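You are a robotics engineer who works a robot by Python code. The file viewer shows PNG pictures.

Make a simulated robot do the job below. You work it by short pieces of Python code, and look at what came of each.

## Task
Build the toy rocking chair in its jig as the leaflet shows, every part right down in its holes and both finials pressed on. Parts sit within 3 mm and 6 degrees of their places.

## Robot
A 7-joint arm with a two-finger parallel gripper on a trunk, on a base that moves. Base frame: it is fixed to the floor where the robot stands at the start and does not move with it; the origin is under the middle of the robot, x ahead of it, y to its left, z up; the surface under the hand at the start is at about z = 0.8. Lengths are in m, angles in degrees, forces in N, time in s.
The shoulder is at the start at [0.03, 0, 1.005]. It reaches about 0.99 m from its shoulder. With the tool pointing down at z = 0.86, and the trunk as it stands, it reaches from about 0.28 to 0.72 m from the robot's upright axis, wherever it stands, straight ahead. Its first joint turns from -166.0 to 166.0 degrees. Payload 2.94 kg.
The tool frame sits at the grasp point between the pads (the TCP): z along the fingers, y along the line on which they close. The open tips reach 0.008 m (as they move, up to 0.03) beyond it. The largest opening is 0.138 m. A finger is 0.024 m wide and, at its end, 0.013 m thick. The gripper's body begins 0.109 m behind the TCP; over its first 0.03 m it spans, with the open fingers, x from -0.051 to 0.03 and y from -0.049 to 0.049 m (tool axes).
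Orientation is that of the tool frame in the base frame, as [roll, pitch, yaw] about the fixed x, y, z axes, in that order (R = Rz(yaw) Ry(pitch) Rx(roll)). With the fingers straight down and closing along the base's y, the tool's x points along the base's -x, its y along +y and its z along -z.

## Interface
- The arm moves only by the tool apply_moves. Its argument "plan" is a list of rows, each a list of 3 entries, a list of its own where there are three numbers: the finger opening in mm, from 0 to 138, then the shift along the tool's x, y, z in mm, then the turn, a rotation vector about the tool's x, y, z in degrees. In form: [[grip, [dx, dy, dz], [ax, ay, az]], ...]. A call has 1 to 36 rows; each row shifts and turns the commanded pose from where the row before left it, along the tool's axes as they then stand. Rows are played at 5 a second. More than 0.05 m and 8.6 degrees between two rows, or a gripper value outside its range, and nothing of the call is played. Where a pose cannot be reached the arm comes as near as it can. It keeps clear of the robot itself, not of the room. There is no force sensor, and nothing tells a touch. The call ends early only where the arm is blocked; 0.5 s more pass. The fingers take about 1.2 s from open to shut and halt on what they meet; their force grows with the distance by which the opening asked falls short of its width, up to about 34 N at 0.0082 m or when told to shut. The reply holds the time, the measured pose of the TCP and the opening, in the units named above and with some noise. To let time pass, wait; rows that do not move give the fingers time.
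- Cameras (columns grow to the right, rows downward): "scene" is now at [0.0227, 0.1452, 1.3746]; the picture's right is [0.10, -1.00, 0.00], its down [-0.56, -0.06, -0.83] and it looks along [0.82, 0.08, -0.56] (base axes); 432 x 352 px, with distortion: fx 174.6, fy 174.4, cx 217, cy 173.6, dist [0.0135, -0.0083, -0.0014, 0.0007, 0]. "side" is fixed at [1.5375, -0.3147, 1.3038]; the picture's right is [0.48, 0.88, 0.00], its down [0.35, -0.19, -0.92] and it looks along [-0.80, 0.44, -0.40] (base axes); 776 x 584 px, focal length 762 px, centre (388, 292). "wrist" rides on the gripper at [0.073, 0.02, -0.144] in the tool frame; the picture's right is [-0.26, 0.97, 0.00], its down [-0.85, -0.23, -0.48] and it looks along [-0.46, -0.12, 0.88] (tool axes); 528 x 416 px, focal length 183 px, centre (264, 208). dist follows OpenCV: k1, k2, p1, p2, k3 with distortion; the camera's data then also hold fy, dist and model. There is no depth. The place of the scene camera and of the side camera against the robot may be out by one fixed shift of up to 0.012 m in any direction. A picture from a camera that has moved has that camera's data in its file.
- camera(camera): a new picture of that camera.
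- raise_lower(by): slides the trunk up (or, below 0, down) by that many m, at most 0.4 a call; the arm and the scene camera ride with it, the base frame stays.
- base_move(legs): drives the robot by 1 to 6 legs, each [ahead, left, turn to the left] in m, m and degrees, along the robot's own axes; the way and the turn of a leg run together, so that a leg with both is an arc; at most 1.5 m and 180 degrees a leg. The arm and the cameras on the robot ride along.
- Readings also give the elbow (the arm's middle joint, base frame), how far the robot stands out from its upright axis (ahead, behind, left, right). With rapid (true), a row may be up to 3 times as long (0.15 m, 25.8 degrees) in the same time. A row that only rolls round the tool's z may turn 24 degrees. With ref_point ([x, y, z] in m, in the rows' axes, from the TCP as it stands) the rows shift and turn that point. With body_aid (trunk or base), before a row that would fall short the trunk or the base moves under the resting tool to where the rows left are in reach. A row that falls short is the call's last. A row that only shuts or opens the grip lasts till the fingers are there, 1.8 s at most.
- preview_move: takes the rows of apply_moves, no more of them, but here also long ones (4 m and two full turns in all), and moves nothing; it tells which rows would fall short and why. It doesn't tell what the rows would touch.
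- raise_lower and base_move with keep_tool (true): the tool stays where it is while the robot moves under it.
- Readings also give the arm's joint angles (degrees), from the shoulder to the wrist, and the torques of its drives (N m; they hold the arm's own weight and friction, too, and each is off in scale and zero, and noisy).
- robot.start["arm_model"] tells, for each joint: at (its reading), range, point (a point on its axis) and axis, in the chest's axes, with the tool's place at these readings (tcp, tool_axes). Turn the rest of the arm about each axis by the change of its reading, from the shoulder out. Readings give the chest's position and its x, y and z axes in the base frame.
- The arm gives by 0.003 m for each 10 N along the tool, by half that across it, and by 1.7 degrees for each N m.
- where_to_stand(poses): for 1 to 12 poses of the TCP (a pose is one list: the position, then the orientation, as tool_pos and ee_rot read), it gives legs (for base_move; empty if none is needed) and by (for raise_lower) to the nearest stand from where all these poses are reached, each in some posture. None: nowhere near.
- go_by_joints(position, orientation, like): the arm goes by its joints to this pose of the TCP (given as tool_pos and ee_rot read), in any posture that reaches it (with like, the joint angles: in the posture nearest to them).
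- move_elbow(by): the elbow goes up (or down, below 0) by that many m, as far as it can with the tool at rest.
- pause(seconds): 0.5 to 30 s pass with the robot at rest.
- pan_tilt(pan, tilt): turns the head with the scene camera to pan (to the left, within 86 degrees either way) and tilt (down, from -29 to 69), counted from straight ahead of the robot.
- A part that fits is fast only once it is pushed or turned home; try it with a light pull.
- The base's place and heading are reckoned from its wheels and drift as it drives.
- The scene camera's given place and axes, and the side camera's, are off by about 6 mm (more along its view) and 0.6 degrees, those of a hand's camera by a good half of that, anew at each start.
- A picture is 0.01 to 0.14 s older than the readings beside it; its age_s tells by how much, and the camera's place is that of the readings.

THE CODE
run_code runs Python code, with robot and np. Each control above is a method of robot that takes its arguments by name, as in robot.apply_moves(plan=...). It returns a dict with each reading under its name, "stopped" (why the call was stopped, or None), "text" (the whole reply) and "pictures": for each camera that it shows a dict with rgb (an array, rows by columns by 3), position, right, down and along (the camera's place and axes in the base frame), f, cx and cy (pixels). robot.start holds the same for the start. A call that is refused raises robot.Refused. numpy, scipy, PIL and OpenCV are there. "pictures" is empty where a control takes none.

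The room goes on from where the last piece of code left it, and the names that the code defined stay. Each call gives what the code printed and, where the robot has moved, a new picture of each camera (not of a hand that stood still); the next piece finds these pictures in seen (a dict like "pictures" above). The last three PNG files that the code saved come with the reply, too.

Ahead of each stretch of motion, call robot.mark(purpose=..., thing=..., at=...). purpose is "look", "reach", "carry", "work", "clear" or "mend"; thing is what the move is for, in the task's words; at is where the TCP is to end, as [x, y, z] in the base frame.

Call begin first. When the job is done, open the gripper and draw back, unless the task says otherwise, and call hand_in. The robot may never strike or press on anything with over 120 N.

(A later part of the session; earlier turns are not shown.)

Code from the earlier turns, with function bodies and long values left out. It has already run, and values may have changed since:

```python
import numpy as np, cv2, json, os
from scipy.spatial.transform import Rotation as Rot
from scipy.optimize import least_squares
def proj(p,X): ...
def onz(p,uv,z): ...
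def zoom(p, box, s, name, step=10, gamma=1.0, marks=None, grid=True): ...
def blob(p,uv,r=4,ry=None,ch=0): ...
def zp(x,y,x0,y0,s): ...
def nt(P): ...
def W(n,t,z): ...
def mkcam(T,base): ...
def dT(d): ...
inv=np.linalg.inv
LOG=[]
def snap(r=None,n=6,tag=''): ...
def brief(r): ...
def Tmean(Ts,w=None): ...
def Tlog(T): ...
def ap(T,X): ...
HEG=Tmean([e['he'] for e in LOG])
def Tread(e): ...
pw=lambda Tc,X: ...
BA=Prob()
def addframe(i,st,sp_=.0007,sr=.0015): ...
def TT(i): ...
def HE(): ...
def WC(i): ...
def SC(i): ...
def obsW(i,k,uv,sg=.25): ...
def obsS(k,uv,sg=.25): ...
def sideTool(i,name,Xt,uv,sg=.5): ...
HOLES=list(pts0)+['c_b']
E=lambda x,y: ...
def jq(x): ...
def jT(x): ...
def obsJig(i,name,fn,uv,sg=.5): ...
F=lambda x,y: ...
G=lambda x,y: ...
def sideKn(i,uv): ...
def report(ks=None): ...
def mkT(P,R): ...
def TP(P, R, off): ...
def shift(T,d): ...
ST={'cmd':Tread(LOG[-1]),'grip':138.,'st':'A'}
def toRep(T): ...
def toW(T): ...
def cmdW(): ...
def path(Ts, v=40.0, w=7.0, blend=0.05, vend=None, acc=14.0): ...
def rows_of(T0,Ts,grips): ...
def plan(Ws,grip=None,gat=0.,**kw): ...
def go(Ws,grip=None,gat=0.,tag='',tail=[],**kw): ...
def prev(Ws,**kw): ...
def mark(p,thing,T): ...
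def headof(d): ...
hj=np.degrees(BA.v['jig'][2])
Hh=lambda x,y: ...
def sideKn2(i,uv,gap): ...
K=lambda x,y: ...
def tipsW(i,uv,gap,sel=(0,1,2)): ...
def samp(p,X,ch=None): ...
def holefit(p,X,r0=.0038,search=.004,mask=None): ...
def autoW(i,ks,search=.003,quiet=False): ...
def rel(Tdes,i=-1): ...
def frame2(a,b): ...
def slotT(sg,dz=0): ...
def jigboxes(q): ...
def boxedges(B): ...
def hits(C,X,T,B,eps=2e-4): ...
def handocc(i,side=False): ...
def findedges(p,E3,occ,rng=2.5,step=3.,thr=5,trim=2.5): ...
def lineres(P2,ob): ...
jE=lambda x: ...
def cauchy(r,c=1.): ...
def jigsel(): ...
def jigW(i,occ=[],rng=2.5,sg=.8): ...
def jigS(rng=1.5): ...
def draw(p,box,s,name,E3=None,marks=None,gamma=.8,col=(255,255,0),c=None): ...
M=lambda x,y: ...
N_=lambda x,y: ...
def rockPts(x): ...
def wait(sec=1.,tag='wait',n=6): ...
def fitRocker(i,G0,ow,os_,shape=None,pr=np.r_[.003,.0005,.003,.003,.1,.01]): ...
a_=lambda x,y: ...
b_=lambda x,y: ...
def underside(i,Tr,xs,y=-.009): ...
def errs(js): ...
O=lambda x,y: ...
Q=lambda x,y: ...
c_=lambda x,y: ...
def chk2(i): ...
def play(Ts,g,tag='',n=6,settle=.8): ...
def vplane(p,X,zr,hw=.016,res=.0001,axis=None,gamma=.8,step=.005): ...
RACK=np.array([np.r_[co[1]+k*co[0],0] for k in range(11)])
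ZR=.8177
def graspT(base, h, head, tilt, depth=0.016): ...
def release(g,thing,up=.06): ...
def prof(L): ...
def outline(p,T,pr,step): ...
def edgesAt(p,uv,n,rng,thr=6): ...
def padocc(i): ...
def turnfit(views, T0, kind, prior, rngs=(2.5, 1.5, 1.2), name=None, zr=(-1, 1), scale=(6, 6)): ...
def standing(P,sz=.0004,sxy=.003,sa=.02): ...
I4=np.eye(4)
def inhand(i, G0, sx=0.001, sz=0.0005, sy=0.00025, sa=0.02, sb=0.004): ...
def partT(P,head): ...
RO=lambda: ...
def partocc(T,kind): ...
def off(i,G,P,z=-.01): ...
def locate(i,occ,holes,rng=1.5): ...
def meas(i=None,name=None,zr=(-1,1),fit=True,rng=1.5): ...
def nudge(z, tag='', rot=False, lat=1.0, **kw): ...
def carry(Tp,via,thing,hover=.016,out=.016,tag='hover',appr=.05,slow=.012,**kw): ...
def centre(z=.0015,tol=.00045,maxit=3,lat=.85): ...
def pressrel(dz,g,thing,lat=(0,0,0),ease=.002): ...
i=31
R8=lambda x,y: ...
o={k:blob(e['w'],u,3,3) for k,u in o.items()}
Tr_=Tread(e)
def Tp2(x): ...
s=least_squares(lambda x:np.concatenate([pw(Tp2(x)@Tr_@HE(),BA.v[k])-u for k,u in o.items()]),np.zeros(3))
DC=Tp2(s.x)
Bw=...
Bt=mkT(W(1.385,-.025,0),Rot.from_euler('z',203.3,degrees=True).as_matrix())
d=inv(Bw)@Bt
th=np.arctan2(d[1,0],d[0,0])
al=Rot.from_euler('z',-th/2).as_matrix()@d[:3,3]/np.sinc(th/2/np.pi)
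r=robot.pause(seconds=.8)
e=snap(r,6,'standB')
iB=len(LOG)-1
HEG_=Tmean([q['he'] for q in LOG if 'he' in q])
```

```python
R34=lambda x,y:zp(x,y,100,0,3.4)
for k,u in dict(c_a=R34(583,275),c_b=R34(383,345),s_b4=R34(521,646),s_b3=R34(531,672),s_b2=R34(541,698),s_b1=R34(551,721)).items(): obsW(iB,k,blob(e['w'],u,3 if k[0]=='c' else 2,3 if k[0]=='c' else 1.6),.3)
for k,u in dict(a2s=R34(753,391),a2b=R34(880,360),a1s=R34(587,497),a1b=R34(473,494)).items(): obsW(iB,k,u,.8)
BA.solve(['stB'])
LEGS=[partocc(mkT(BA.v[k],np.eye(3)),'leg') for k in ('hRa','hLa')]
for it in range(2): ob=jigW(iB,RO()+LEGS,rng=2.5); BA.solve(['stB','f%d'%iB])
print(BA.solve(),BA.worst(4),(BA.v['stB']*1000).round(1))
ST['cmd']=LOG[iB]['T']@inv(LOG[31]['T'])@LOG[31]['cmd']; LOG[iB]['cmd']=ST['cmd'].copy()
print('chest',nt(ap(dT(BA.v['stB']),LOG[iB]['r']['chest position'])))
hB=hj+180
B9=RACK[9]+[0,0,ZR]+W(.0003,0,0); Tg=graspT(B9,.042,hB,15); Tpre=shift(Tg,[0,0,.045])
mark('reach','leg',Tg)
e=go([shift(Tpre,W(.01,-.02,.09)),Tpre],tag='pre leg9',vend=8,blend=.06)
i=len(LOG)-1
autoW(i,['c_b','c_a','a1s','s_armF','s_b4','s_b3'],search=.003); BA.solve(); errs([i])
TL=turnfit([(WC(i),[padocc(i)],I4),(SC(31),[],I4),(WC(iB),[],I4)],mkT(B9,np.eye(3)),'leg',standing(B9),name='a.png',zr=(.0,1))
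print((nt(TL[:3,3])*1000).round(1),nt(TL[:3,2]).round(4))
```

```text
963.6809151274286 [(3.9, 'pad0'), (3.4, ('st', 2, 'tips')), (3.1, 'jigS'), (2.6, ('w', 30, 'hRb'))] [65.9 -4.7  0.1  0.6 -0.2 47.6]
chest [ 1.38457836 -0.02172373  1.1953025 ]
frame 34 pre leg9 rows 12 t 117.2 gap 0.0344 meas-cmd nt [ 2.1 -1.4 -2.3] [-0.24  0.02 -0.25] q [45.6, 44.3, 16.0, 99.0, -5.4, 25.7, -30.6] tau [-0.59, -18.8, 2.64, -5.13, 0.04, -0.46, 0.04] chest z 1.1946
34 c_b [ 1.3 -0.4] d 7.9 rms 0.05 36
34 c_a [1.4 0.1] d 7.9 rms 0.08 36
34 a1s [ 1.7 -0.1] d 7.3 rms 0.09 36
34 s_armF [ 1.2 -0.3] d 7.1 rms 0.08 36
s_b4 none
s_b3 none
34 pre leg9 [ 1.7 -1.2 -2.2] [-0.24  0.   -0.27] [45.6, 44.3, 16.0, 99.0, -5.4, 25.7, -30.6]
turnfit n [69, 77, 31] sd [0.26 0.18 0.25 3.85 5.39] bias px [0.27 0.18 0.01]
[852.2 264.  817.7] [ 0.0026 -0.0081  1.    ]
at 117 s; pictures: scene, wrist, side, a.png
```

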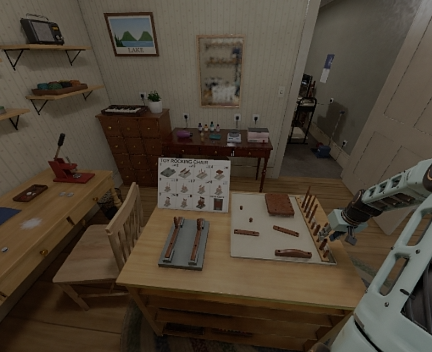

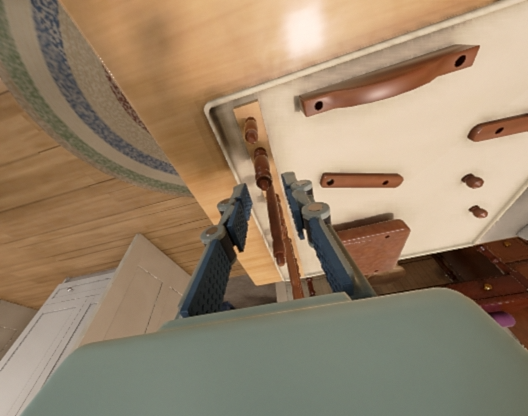

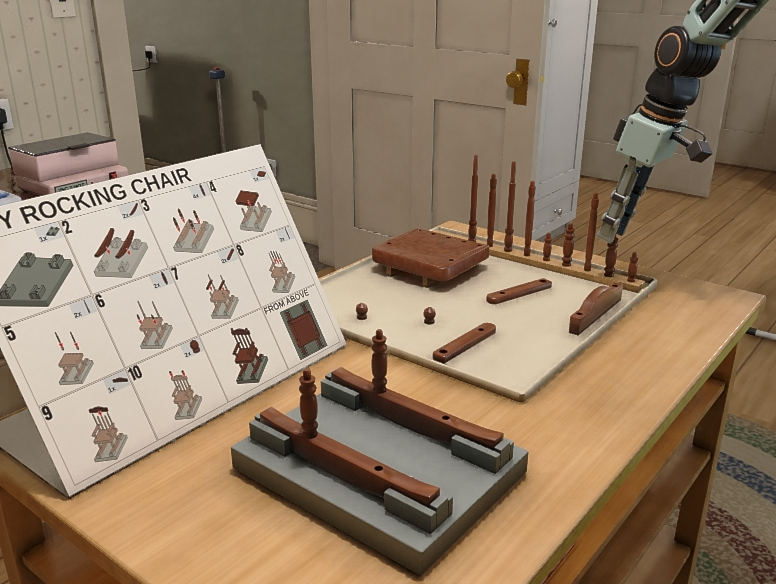

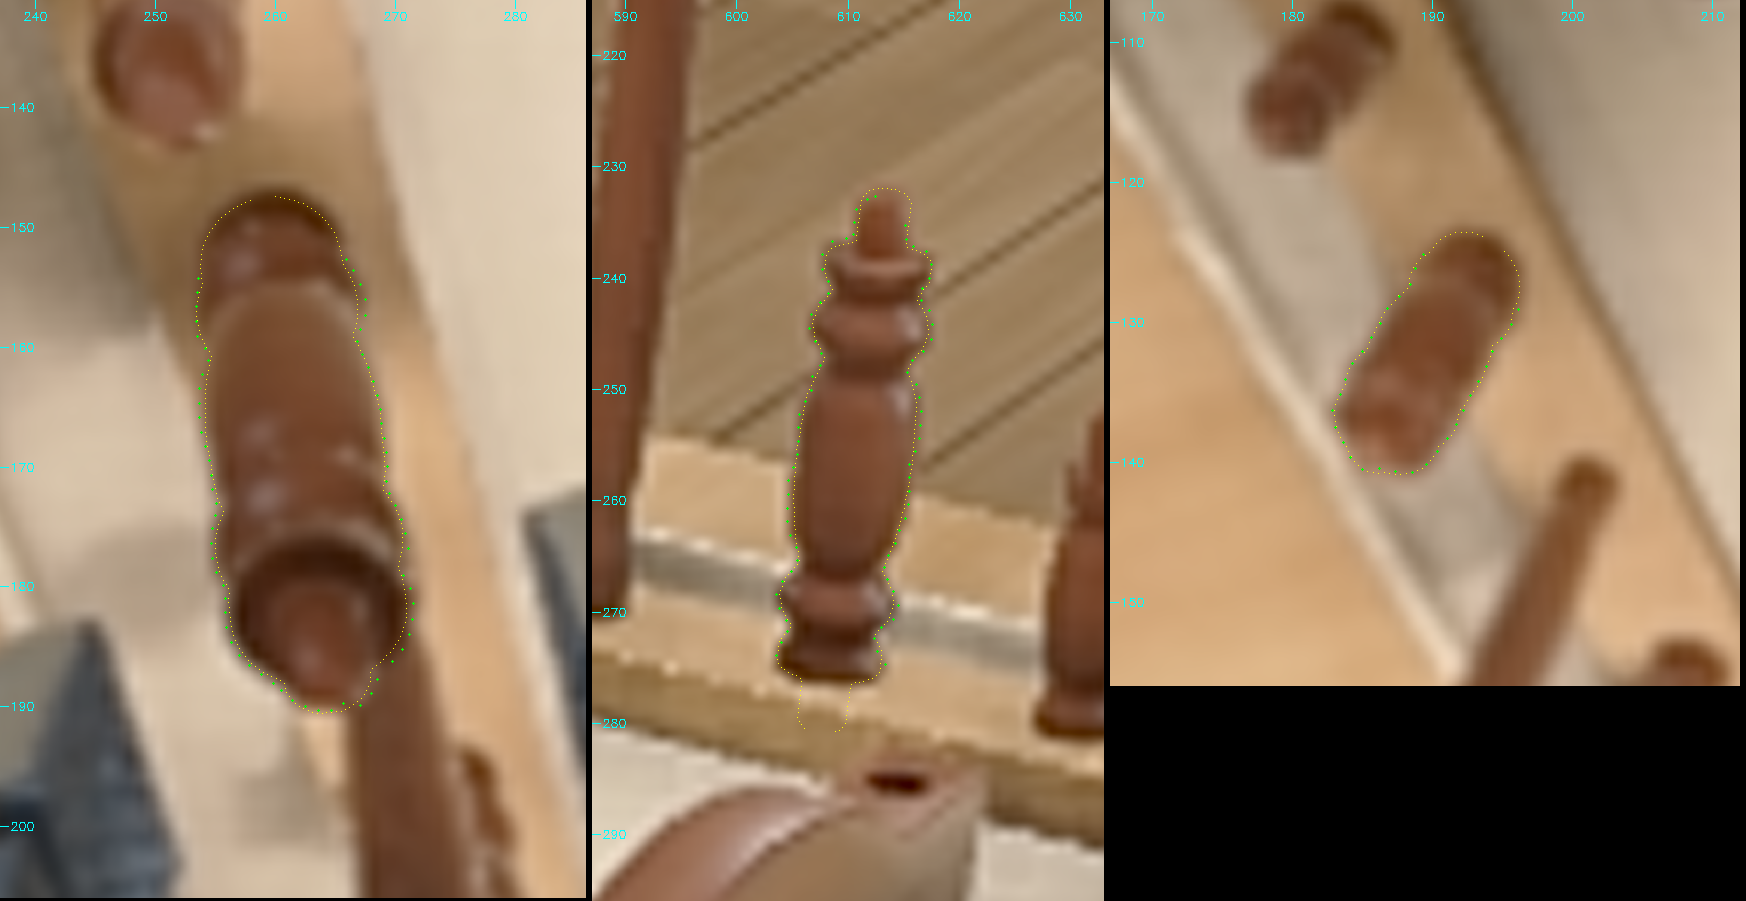

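```python
Tg=graspT(TL[:3,3],.042,hB,15)
e=go([shift(Tg,-W(.0015,-.0008,-.002))],tail=[0],tag='grip leg9',v=25,vend=6)
i=len(LOG)-1
autoW(i,['c_b','c_a','a1s'],quiet=True); BA.solve(['f%d'%i]); errs([i])
G0=inv(TT(i))@partT(TL[:3,3],hB)
G1=turnfit([(WC(i),[padocc(i)],TT(i)),(SC(i),[padocc(i)],TT(i))],G0,'leg',inhand(i,G0),zr=(0,1))
print((Tlog(inv(G0)@G1)*1000).round(1))
assert .015<e['r']['finger_gap']<.018
dd=(TT(i)[:3,3]-cmdW()[:3,3]+TT(i-1)[:3,3]-toW(LOG[i-1]['cmd'])[:3,3])/2
ST['cmd']=toRep(shift(cmdW(),dd)); BIAS=W(0,0,-.0006)
HK='hRb'; Tp=partT(BA.v[HK],hB)@inv(G1); T0_=cmdW()
e=carry(Tp,[shift(T0_,[0,0,.085]),shift(T0_,W(.04,-.13,.10)),shift(Tp,W(.0,.14,.075))],'leg',blend=[.03,.07,.07,.035])
CUR=dict(G=G1,kind='leg',P=BA.v[HK].copy(),holes=['hLb'],occ=RO()+LEGS,socc=[])
meas(name='a.png',rng=3); errs([len(LOG)-1]); BA.solve(); meas()
```

```text
frame 35 grip leg9 rows 6 t 120.0 gap 0.0168 meas-cmd nt [ 1.2 -1.1 -3.1] [-0.25 -0.01 -0.22] q [44.8, 49.7, 14.8, 97.9, -6.1, 21.4, -30.8] tau [-0.34, -18.81, 2.64, -4.89, 0.02, -0.45, 0.07] chest z 1.1946
35 grip leg9 [ 0.9 -1.  -3.3] [-0.23 -0.   -0.23] [44.8, 49.7, 14.8, 97.9, -6.1, 21.4, -30.8]
turnfit n [34, 20] sd [0.3  0.26 0.4  3.49 8.76] bias px [0.36 0.08]
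[-0.7  0.3  0.2  4.1  3.   0. ]
frame 36 hover rows 30 t 127.2 gap 0.0164 meas-cmd nt [-4.3 -0.6  1.7] [-0.51  0.21 -0.13] q [-50.2, 44.4, -3.8, 93.5, -15.7, 32.3, 60.4] tau [-0.55, -19.67, -0.34, -5.96, -0.27, -0.3, 0.02] chest z 1.1944
turnfit n [43, 51] sd [0.17 0.15 0.25 2.53 4.42] bias px [0.21 0.26]
slip [-0.3 -0.1  0.7  0.4 -7.8 -0. ]
tip-hole nt mm [-2.92 -0.81  8.61] axis deg [0.63 0.48]
36 hover [-3.  -0.4  1.3] [-0.46  0.18 -0.07] [-50.2, 44.4, -3.8, 93.5, -15.7, 32.3, 60.4]
turnfit n [43, 52] sd [0.18 0.16 0.26 2.57 4.4 ] bias px [0.23 0.23]
slip [ 0.   0.1  0.3  0.1 -5.4 -0. ]
tip-hole nt mm [-2.98 -0.86  8.72] axis deg [0.98 0.46]
at 127 s; pictures: scene, wrist, side, a.png
```

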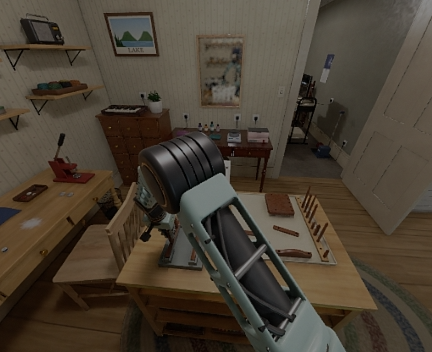

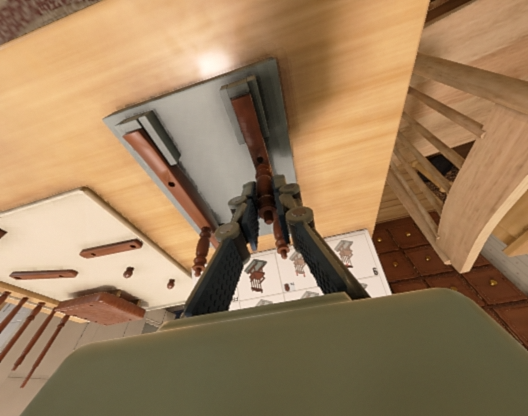

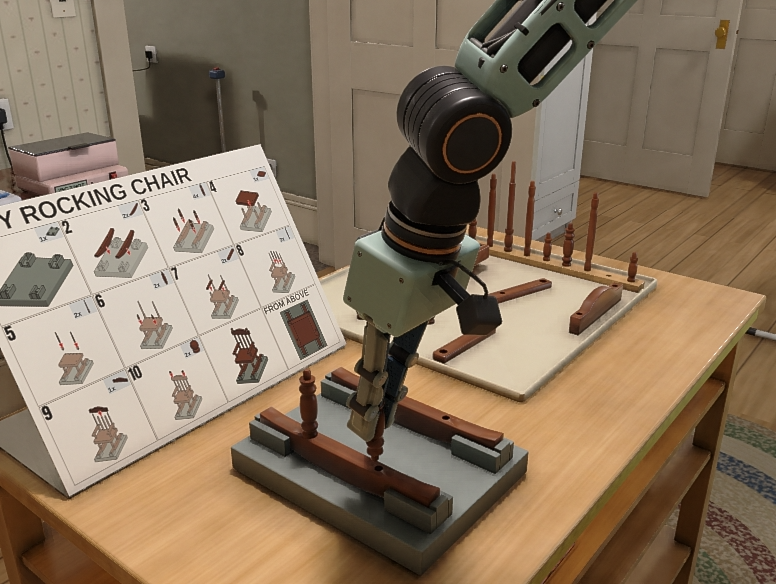

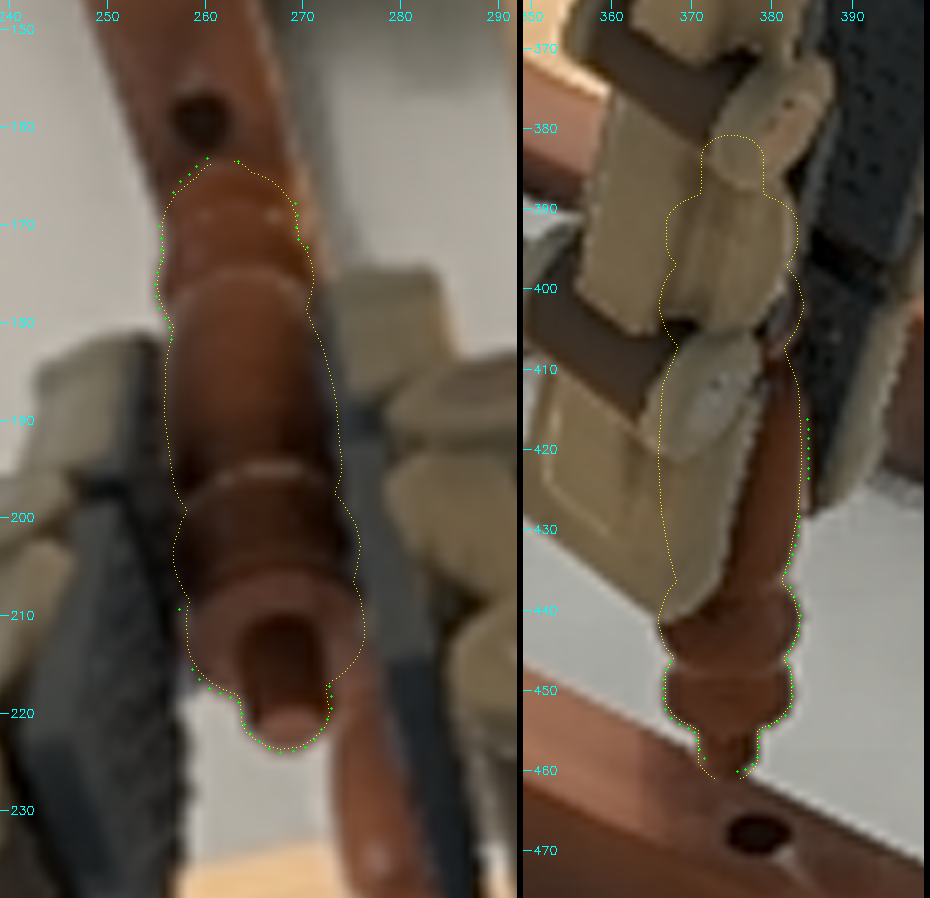

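```python
def refit(js,apply=True):
    def f(x):
        c0=toW(LOG[js[-1]]['cmd'])[:3,3]; X=mkT(c0,np.eye(3))@dT(x)@mkT(-c0,np.eye(3)); r=[]
        for j in js:
            Ta=TT(j); Tc=X@toW(LOG[j]['cmd']); r+=list((Ta[:3,3]-Tc[:3,3]-[0,0,0])/.0006)+list(Rot.from_matrix(Ta[:3,:3]@Tc[:3,:3].T).as_rotvec()/.003)
        f.X=X; return np.array(r)
    s=least_squares(f,np.zeros(6),x_scale=1e-3); f(s.x); print('refit',(s.x*1000).round(1))
    if apply:
        for j in range(js[0],len(LOG)):
            if 'cmd' in LOG[j]: LOG[j]['cmd']=toRep(f.X@toW(LOG[j]['cmd']))
        ST['cmd']=toRep(f.X@cmdW())
for j in (33,34,35): LOG[j]['cmd']=toRep(shift(toW(LOG[j]['cmd']),dd))
refit([33,34,35,36]); errs([33,34,35,36])
e=nudge(.002,'mouth',rot=True,lat=.9); meas(); errs([len(LOG)-1])
```

```text
refit [-3.4 -1.8  2.2 -2.9 -1.6 -5.1]
33 standB [-0.8  0.2  0.1] [-0.1  -0.03 -0.05] [38.4, 12.4, 24.0, 103.7, -1.1, 50.4, -14.9]
34 pre leg9 [ 0.8 -0.1  0.8] [-0.06  0.01  0.  ] [45.6, 44.3, 16.0, 99.0, -5.4, 25.7, -30.6]
35 grip leg9 [-0.   0.3 -0.3] [-0.05  0.01  0.05] [44.8, 49.7, 14.8, 97.9, -6.1, 21.4, -30.8]
36 hover [-0.  -0.3 -0.6] [-0.28  0.23  0.19] [-50.2, 44.4, -3.8, 93.5, -15.7, 32.3, 60.4]
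frame 37 mouth rows 3 t 128.8 gap 0.0164 meas-cmd nt [ 0.9 -0.1 -0.1] [-0.06  0.22  0.02] q [-49.7, 45.3, -3.3, 92.5, -15.2, 33.4, 59.8] tau [-0.67, -19.52, -0.31, -5.93, -0.25, -0.28, 0.12] chest z 1.1944
turnfit n [43, 51] sd [0.21 0.18 0.29 2.69 4.7 ] bias px [0.21 0.25]
slip [-0.1 -0.   0.4 -1.  -1.   0. ]
tip-hole nt mm [-0.38  0.41  3.08] axis deg [ 0.09 -0.32]
37 mouth [-0.1 -0.1  0.1] [-0.02  0.26  0.1 ] [-49.7, 45.3, -3.3, 92.5, -15.2, 33.4, 59.8]
at 129 s; pictures: scene, wrist, side
```

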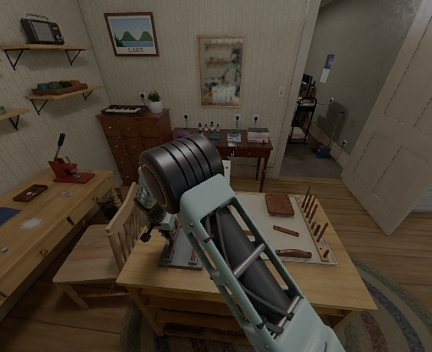

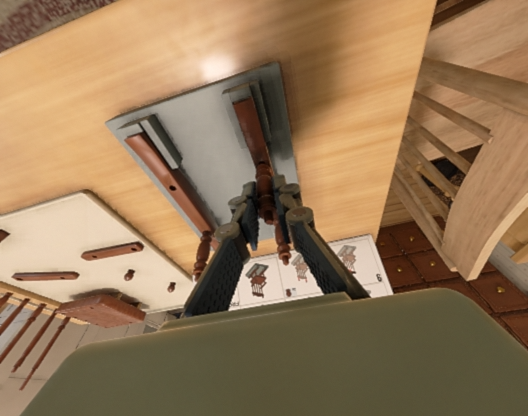

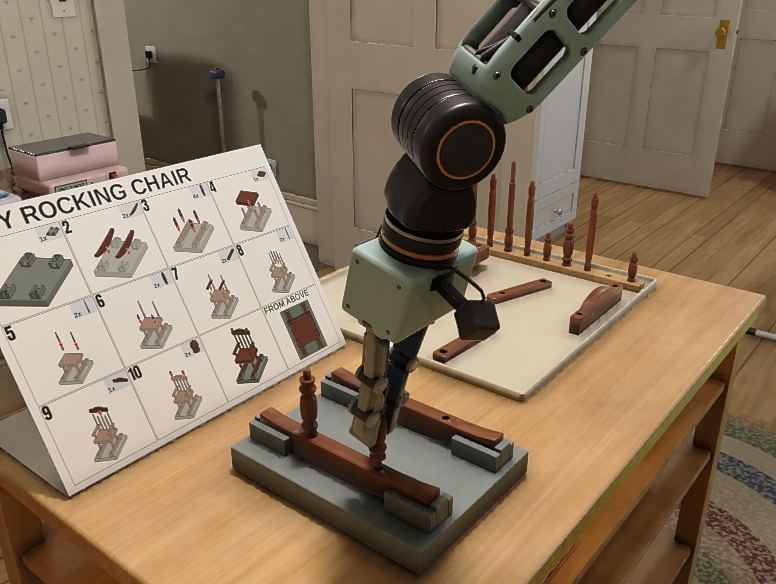

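```python
def insert(z=-.012,lat=.8,v=3.,tag='insert'):
    d=CUR['d']; T0=ST['cmd']; Tl=toRep(shift(cmdW(),[-d[0]*lat,-d[1]*lat,0])); tot=d[2]-z
    steps=[.0006,.0016,.003]; 
    while steps[-1]+v/1000<tot-.001: steps.append(steps[-1]+v/1000)
    steps.append(tot); Ts=[shift(Tl,[0,0,-s_]) for s_ in steps]
    return play(Ts,[ST['grip']]*len(Ts),tag)
e=insert(); meas(name='a.png',zr=(0,1))
```

```text
frame 38 insert rows 7 t 131.1 gap 0.0164 meas-cmd nt [-1.1  0.7  2.6] [-0.09  0.24  0.04] q [-49.9, 46.8, -3.6, 92.4, -15.4, 32.1, 60.2] tau [-0.49, -17.47, -0.45, -5.27, -0.15, -0.48, 0.08] chest z 1.194
turnfit n [33, 33] sd [0.26 0.21 0.41 2.99 6.12] bias px [0.32 0.19]
slip [-0.1  0.1  0.4  0.4 -5.7 -0. ]
tip-hole nt mm [-0.6   0.56 -9.32] axis deg [ 0.4  -0.23]
at 131 s; pictures: scene, wrist, side, a.png
```

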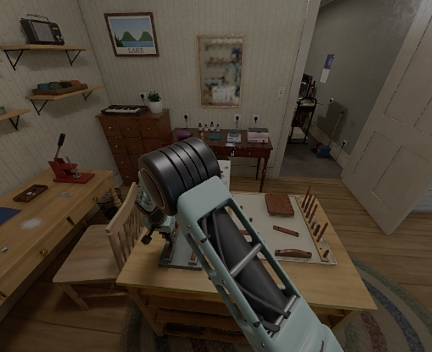

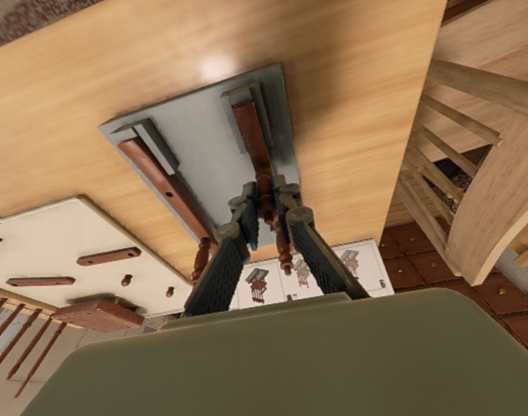

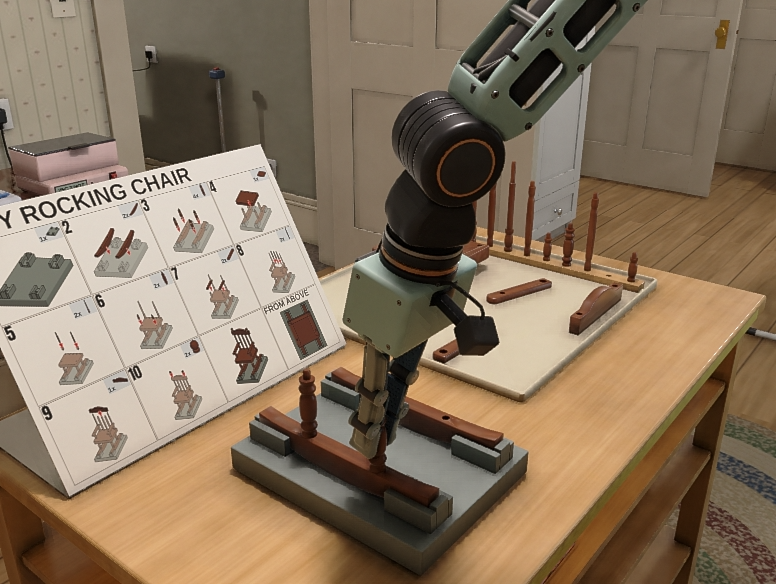

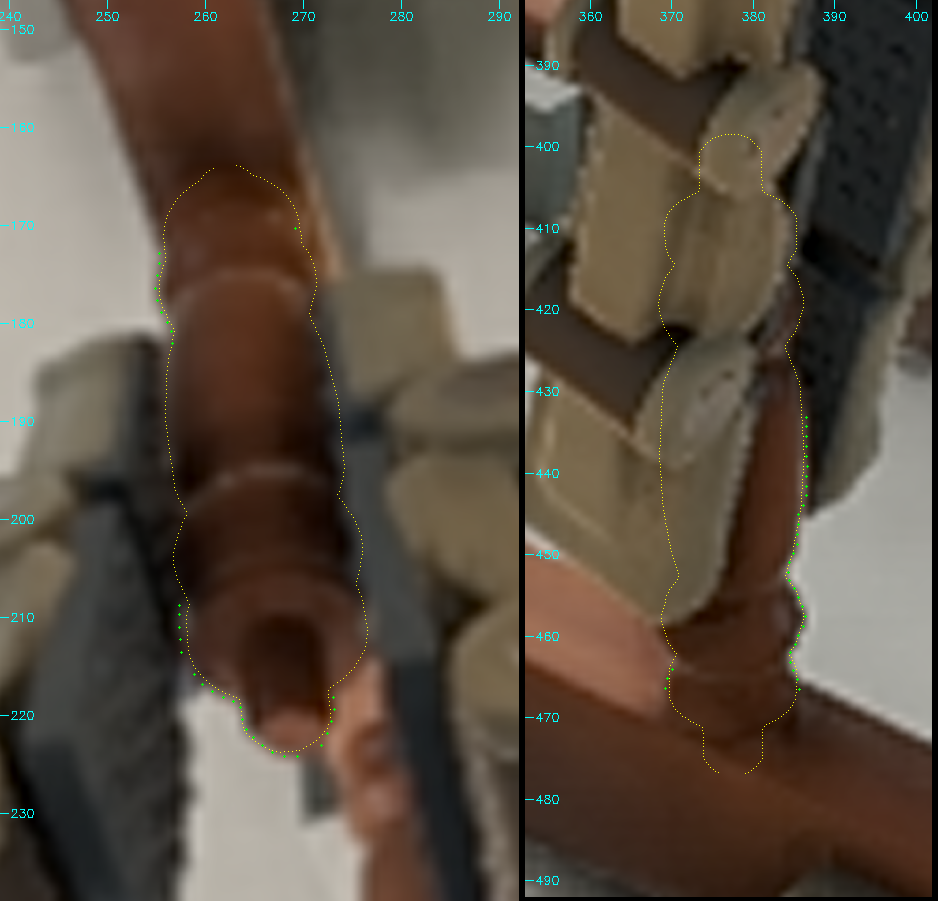

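```python
def meas(i=None,name=None,zr=(-1,1),fit=True,rng=1.5):
    i=len(LOG)-1 if i is None else i; c=CUR; c.setdefault('G0',c['G'].copy())
    locate(i,c['occ']+[partocc(TT(i)@c['G'],c['kind'])],c['holes'],rng)
    G=c['G']
    if fit:
        G=turnfit([(WC(i),[padocc(i)]+c.get('wocc',[]),TT(i)),(SC(i),[padocc(i)]+c['socc'],TT(i))],c['G'],c['kind'],inhand(i,c['G0'],sx=c.get('sx',.0006),sa=.01,sz=.0005,sy=.0003),name=name,zr=zr)
        print('slip',(Tlog(inv(c['G0'])@G)*1000).round(1)); c['G']=G
    off(i,G,c['P']); T=TT(i)@G; c['d']=ap(T,[0,0,-.01])-c['P']; c['T']=T
pressrel(.003,34,'leg',lat=W(.0002,-.0002,0))
B7=RACK[7]+[0,0,ZR]+W(.0005,0,0); Tg=graspT(B7,.042,hB,10); Tpre=shift(Tg,[0,0,.045]); T0_=cmdW()
mark('reach','leg',Tg)
e=go([shift(T0_,[0,0,.095]),shift(Tpre,W(0,-.03,.095)),shift(Tpre,W(0,0,.06)),Tpre],tag='pre leg7',blend=[.04,.05,.02],vend=8)
i=len(LOG)-1
autoW(i,['c_b','c_a','a1s','s_armF','a1b'],quiet=True); BA.solve(); errs([i])
SP8=partocc(mkT(RACK[8]+[0,0,ZR],np.eye(3)),'spin')
TL=turnfit([(WC(i),[padocc(i),SP8],I4),(SC(31),[],I4),(WC(iB),[],I4)],mkT(B7,np.eye(3)),'leg',standing(B7),name='a.png',zr=(.0,1))
print((nt(TL[:3,3])*1000).round(1),nt(TL[:3,2]).round(4))
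zoom(e['s'],(490,100,650,290),5,'b.png')
```

```text
press tau [-1.47, -13.0, -0.01, -3.88, -0.08, -0.64, 0.13] z err 5.9
frame 39 pre leg7 rows 26 t 139.0 gap 0.0339 meas-cmd nt [1.4 1.6 0.4] [-0.1   0.14  0.02] q [32.5, 53.1, 6.6, 77.0, -0.2, 41.2, -29.1] tau [-0.29, -21.35, 1.28, -6.21, 0.08, -0.32, 0.08] chest z 1.1943
c_a none
39 pre leg7 [1.1 1.4 0.1] [-0.11  0.14  0.01] [32.5, 53.1, 6.6, 77.0, -0.2, 41.2, -29.1]
turnfit n [25, 72, 31] sd [0.43 0.34 0.3  5.69 7.99] bias px [ 0.17  0.1  -0.08]
[776.1 262.5 817.8] [ 0.0024 -0.0068  1.    ]
at 139 s; pictures: scene, wrist, side, a.png, b.png
```

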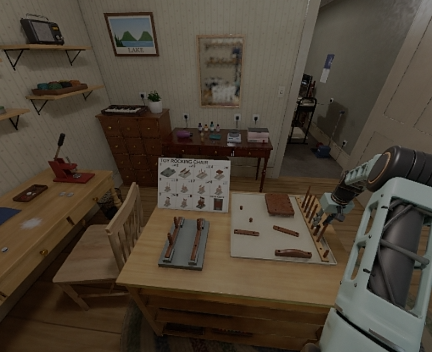

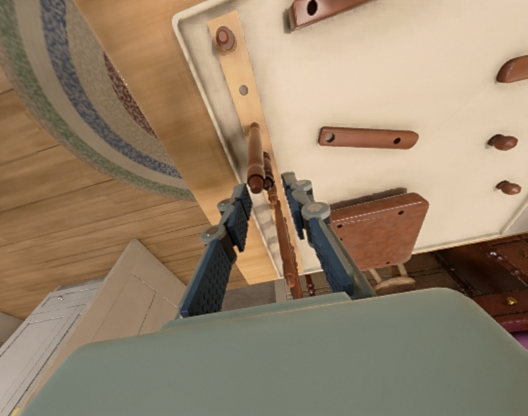

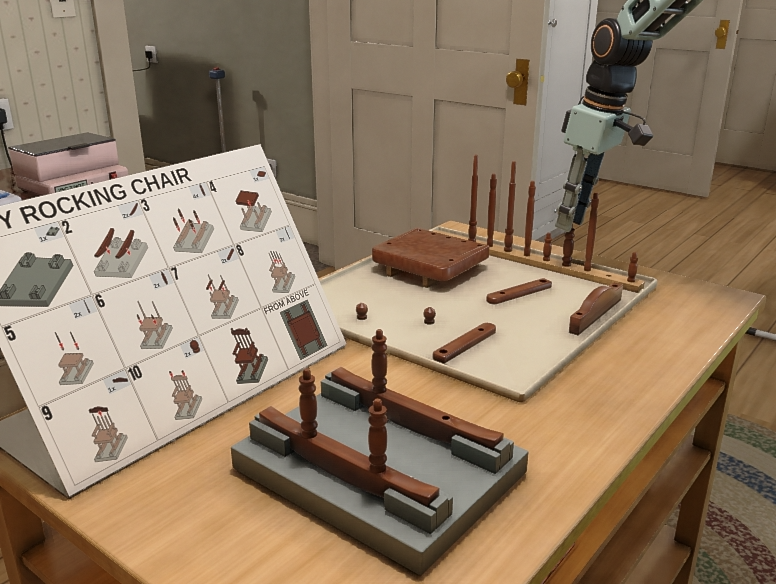

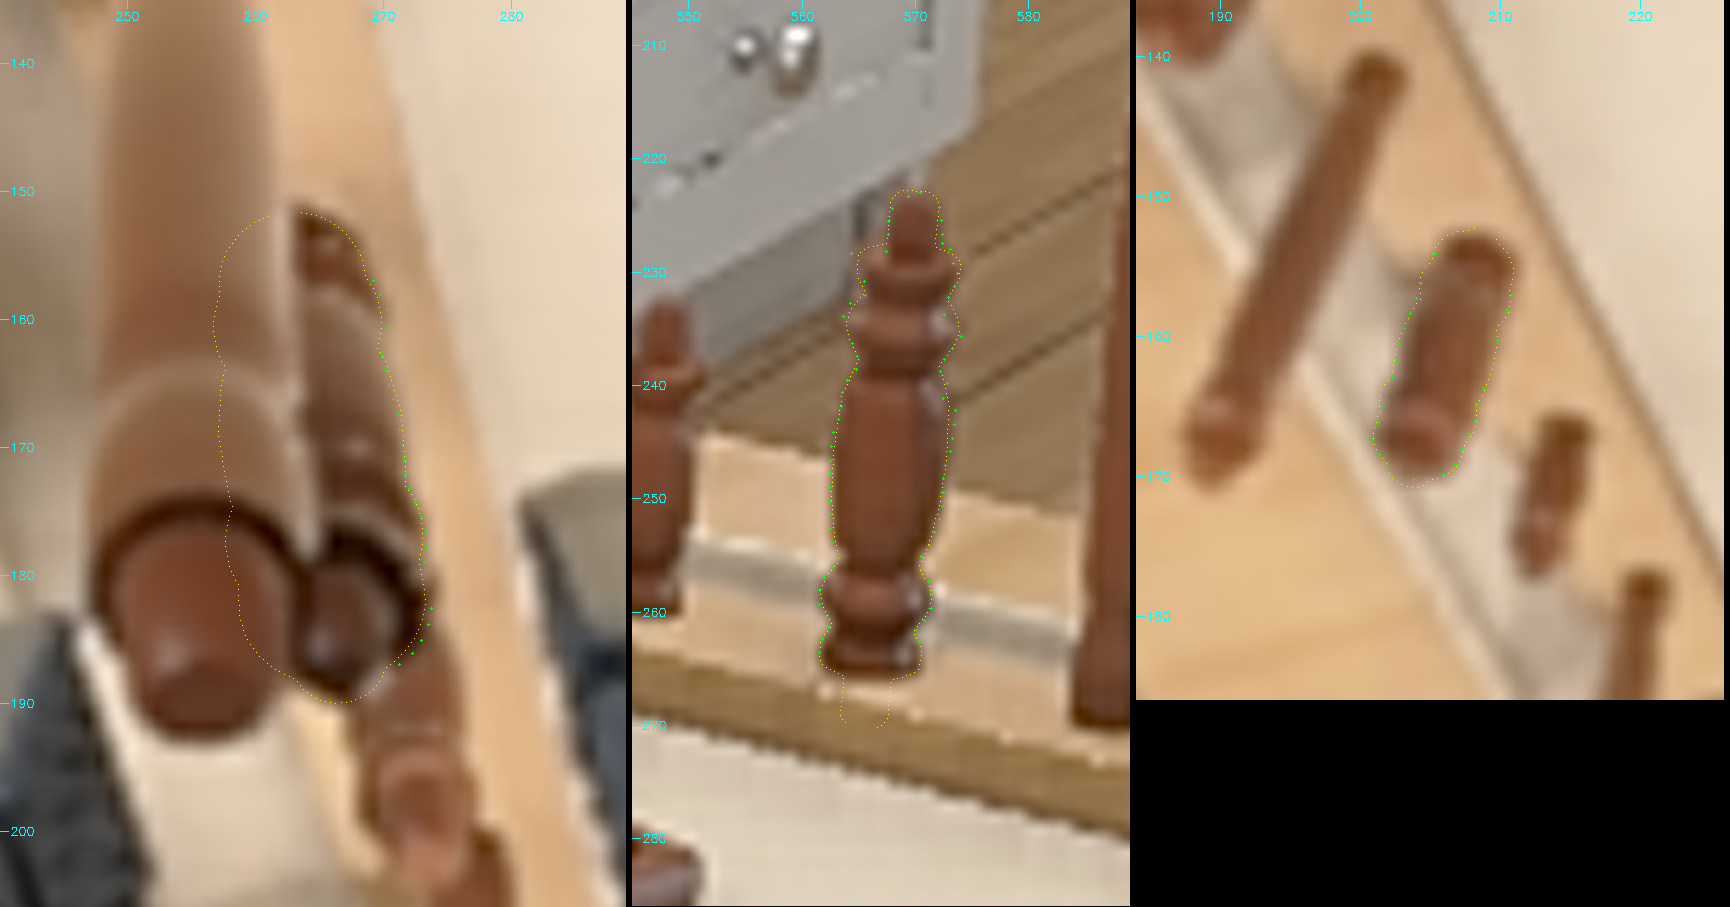

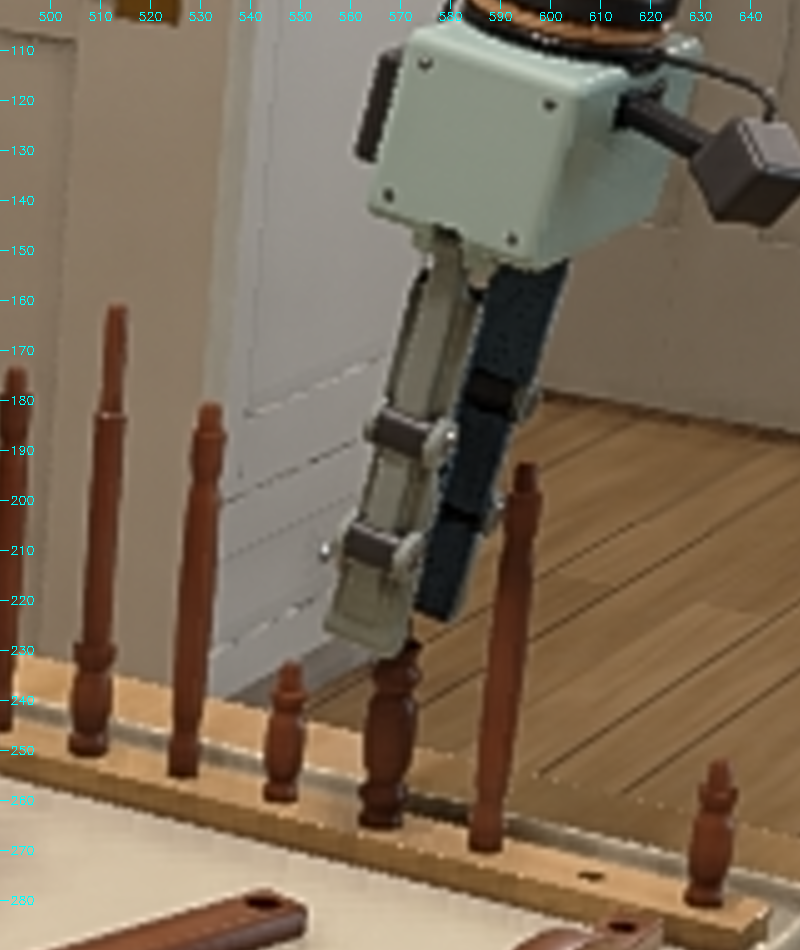

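```python
Tg=graspT(TL[:3,3],.042,hB,10)
e=go([shift(Tg,-W(.0005,.0006,0))],tail=[0],tag='grip leg7',v=25,vend=6)
i=len(LOG)-1
autoW(i,['a1s','s_armF','a1b'],quiet=True); BA.solve(['f%d'%i]); errs([i])
G0=inv(TT(i))@partT(TL[:3,3],hB)
G1=turnfit([(WC(i),[padocc(i),SP8],TT(i)),(SC(i),[padocc(i)],TT(i))],G0,'leg',inhand(i,G0,sx=.0006,sz=.0004,sa=.006),zr=(0,1))
print((Tlog(inv(G0)@G1)*1000).round(1))
assert .015<e['r']['finger_gap']<.018
BIAS=W(0,0,-.0003)
HK='hLb'; Tp=partT(BA.v[HK],hB)@inv(G1); T0_=cmdW()
e=carry(Tp,[shift(T0_,[0,0,.105]),shift(T0_,W(.01,-.11,.11)),shift(Tp,W(.0,.12,.07))],'leg',blend=[.025,.06,.06,.035])
LEGS=[partocc(mkT(BA.v[k],np.eye(3)),'leg') for k in ('hRa','hLa','hRb')]
CUR=dict(G=G1,kind='leg',P=BA.v[HK].copy(),holes=[],occ=RO()+LEGS,socc=LEGS)
meas(name='a.png',rng=2.5); errs([len(LOG)-1])
```

```text
frame 40 grip leg7 rows 6 t 141.7 gap 0.0169 meas-cmd nt [ 1.1 -0.6  1.3] [-0.12  0.19  0.05] q [32.2, 57.6, 6.4, 76.4, -0.3, 37.4, -29.2] tau [-0.7, -21.55, 1.21, -5.9, 0.03, -0.34, 0.06] chest z 1.1943
40 grip leg7 [ 0.8 -0.3  1.2] [-0.14  0.18  0.03] [32.2, 57.6, 6.4, 76.4, -0.3, 37.4, -29.2]
turnfit n [0, 21] sd [0.25 0.3  0.36 3.97 5.86] bias px [0.   0.13]
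[-0.4  1.  -0.   2.3 -0.9 -0. ]
frame 41 hover rows 28 t 148.5 gap 0.0169 meas-cmd nt [0.3 0.9 0.5] [-0.03  0.11  0.01] q [-38.2, 36.9, -2.1, 107.2, -9.7, 27.9, 44.7] tau [-0.38, -17.35, -0.15, -5.15, -0.15, -0.25, 0.04] chest z 1.1943
turnfit n [31, 57] sd [0.19 0.23 0.24 3.08 4.29] bias px [0.2  0.22]
slip [-0.8 -0.2  0.7 -2.1 -0.8  0. ]
tip-hole nt mm [0.95 0.78 7.77] axis deg [ 0.15 -0.06]
41 hover [0.3 0.6 0.8] [-0.06  0.11  0.02] [-38.2, 36.9, -2.1, 107.2, -9.7, 27.9, 44.7]
at 149 s; pictures: scene, wrist, side, a.png
```

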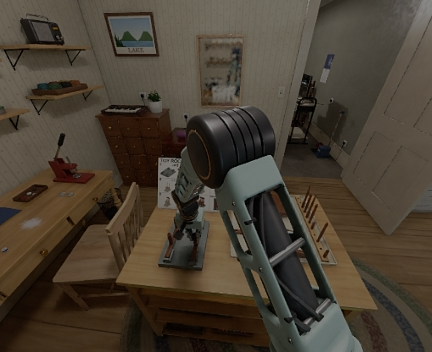

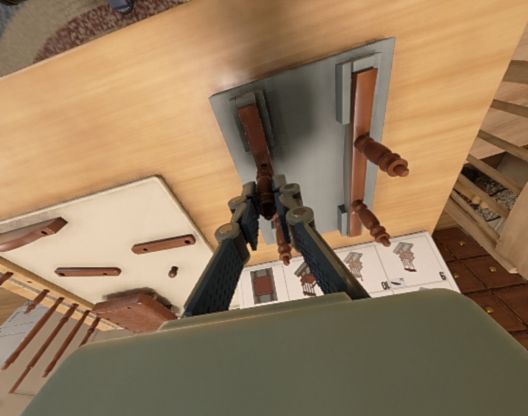

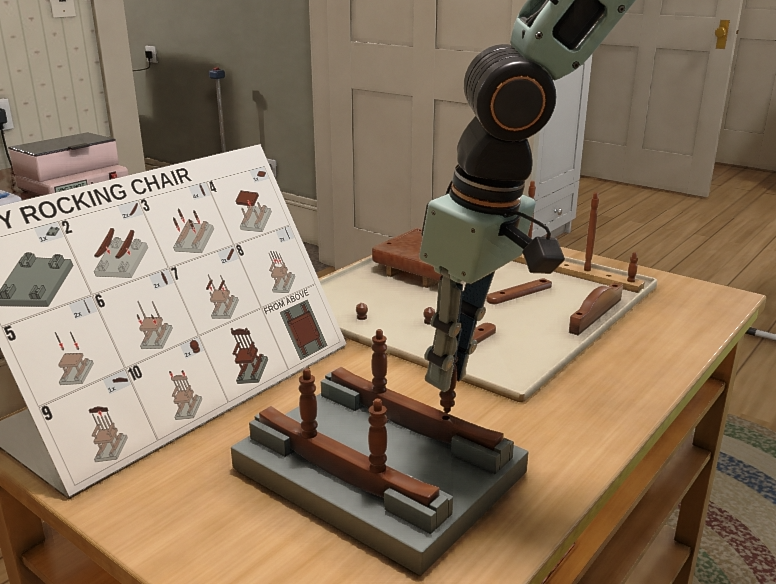

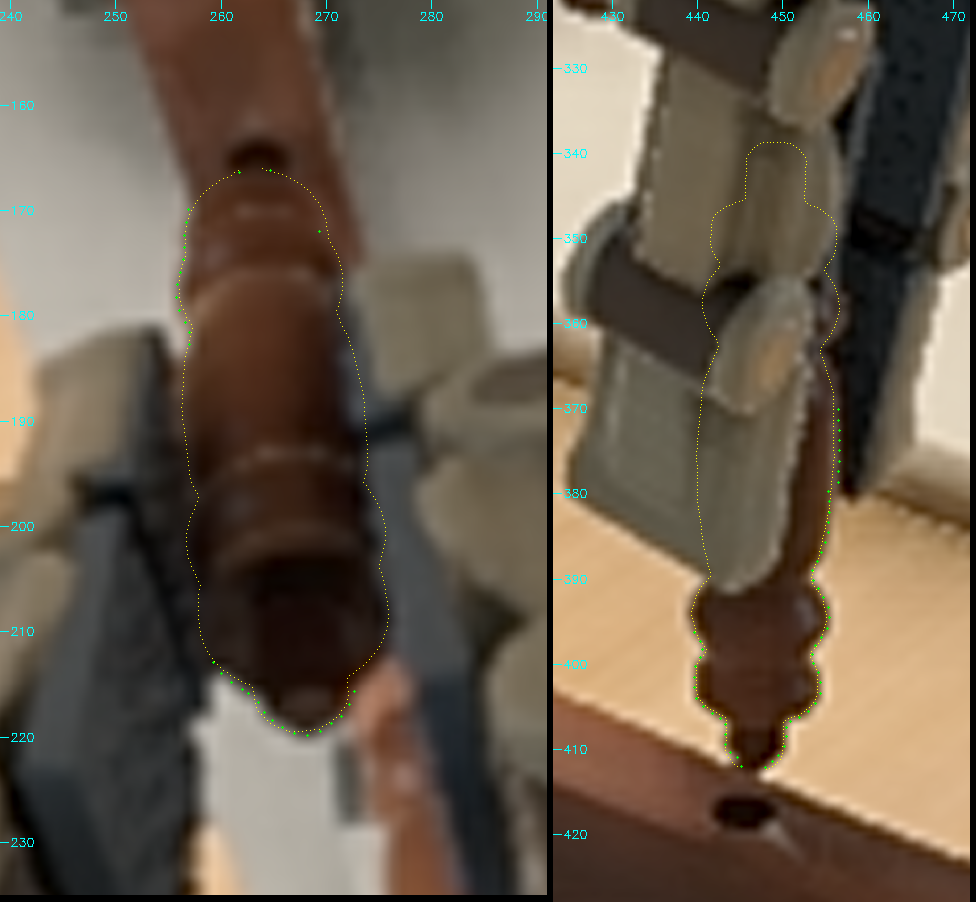

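```python
i=len(LOG)-1
for j in (18,39,i): h=holefit(SC(j),BA.v['hLb'],search=.001); print(j,(nt(h['X']-BA.v['hLb'])*1000).round(2))
h=holefit(WC(38),BA.v['hLb'],search=.001); print('w38',(nt(h['X']-BA.v['hLb'])*1000).round(2))
CUR['P']=(holefit(SC(39),BA.v['hLb'],search=.001)['X']+h['X'])/2; CUR['d']=ap(CUR['T'],[0,0,-.01])-CUR['P']
e=nudge(.002,'mouth',lat=.85); meas()
if np.linalg.norm(CUR['d'][:2])<.0007:
    e=insert(); meas(name='a.png',zr=(0,1))
```

```text
18 [-0.47 -0.46  0.  ]
39 [0.01 0.25 0.  ]
41 [-0.02  0.24  0.  ]
w38 [ 0.2  -0.01  0.  ]
frame 42 mouth rows 3 t 150.2 gap 0.0169 meas-cmd nt [-0.3  0.6  0.8] [-0.01  0.09 -0.  ] q [-38.2, 37.8, -2.2, 106.9, -9.8, 27.3, 44.7] tau [-0.5, -17.5, 0.37, -5.2, -0.11, -0.23, 0.04] chest z 1.1943
turnfit n [29, 44] sd [0.2  0.23 0.27 3.16 4.73] bias px [0.21 0.17]
slip [-0.7 -0.1  0.2 -2.3  2.9  0. ]
tip-hole nt mm [-0.58  0.41  1.49] axis deg [-0.07 -0.11]
at 150 s; pictures: scene, wrist, side
```

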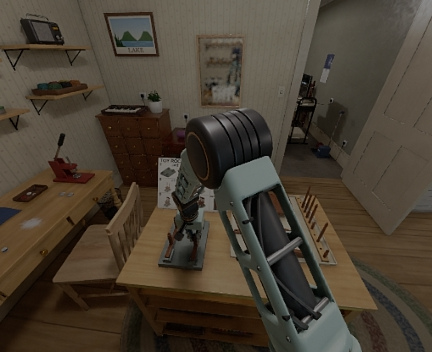

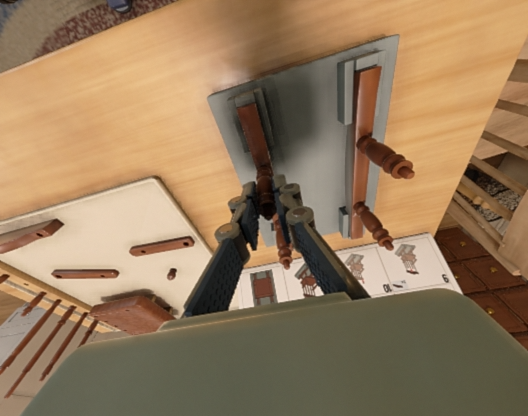

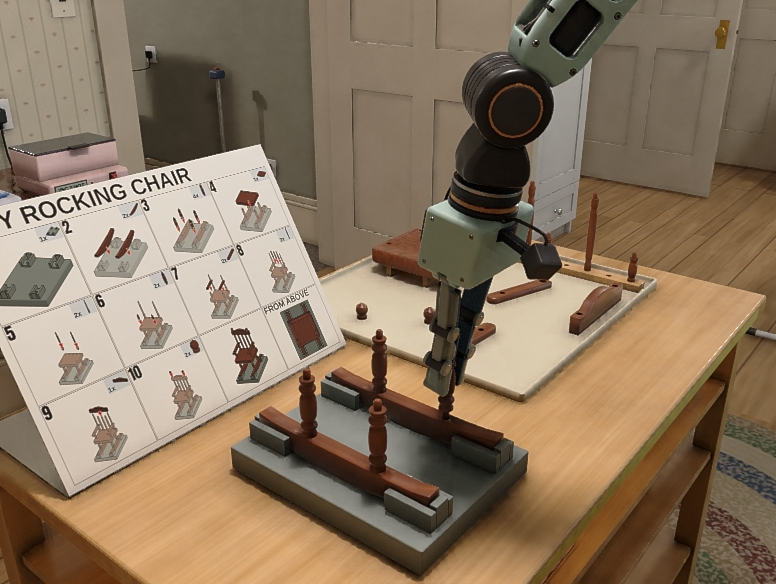

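```python
e=insert(lat=.9); meas(name='a.png',zr=(0,1))
```

```text
frame 43 insert rows 7 t 152.6 gap 0.0169 meas-cmd nt [-0.2  1.1  2.4] [-0.26  0.28 -0.08] q [-38.6, 39.1, -2.5, 107.0, -9.9, 25.7, 45.2] tau [-0.92, -14.31, 0.79, -3.5, 0.02, 0.05, 0.04] chest z 1.1942
turnfit n [25, 34] sd [0.26 0.24 0.33 3.25 5.71] bias px [0.24 0.25]
slip [-0.6 -0.1  0.5 -1.7 -1.4  0. ]
tip-hole nt mm [-0.64  0.02 -9.6 ] axis deg [0.36 0.19]
at 153 s; pictures: scene, wrist, side, a.png
```

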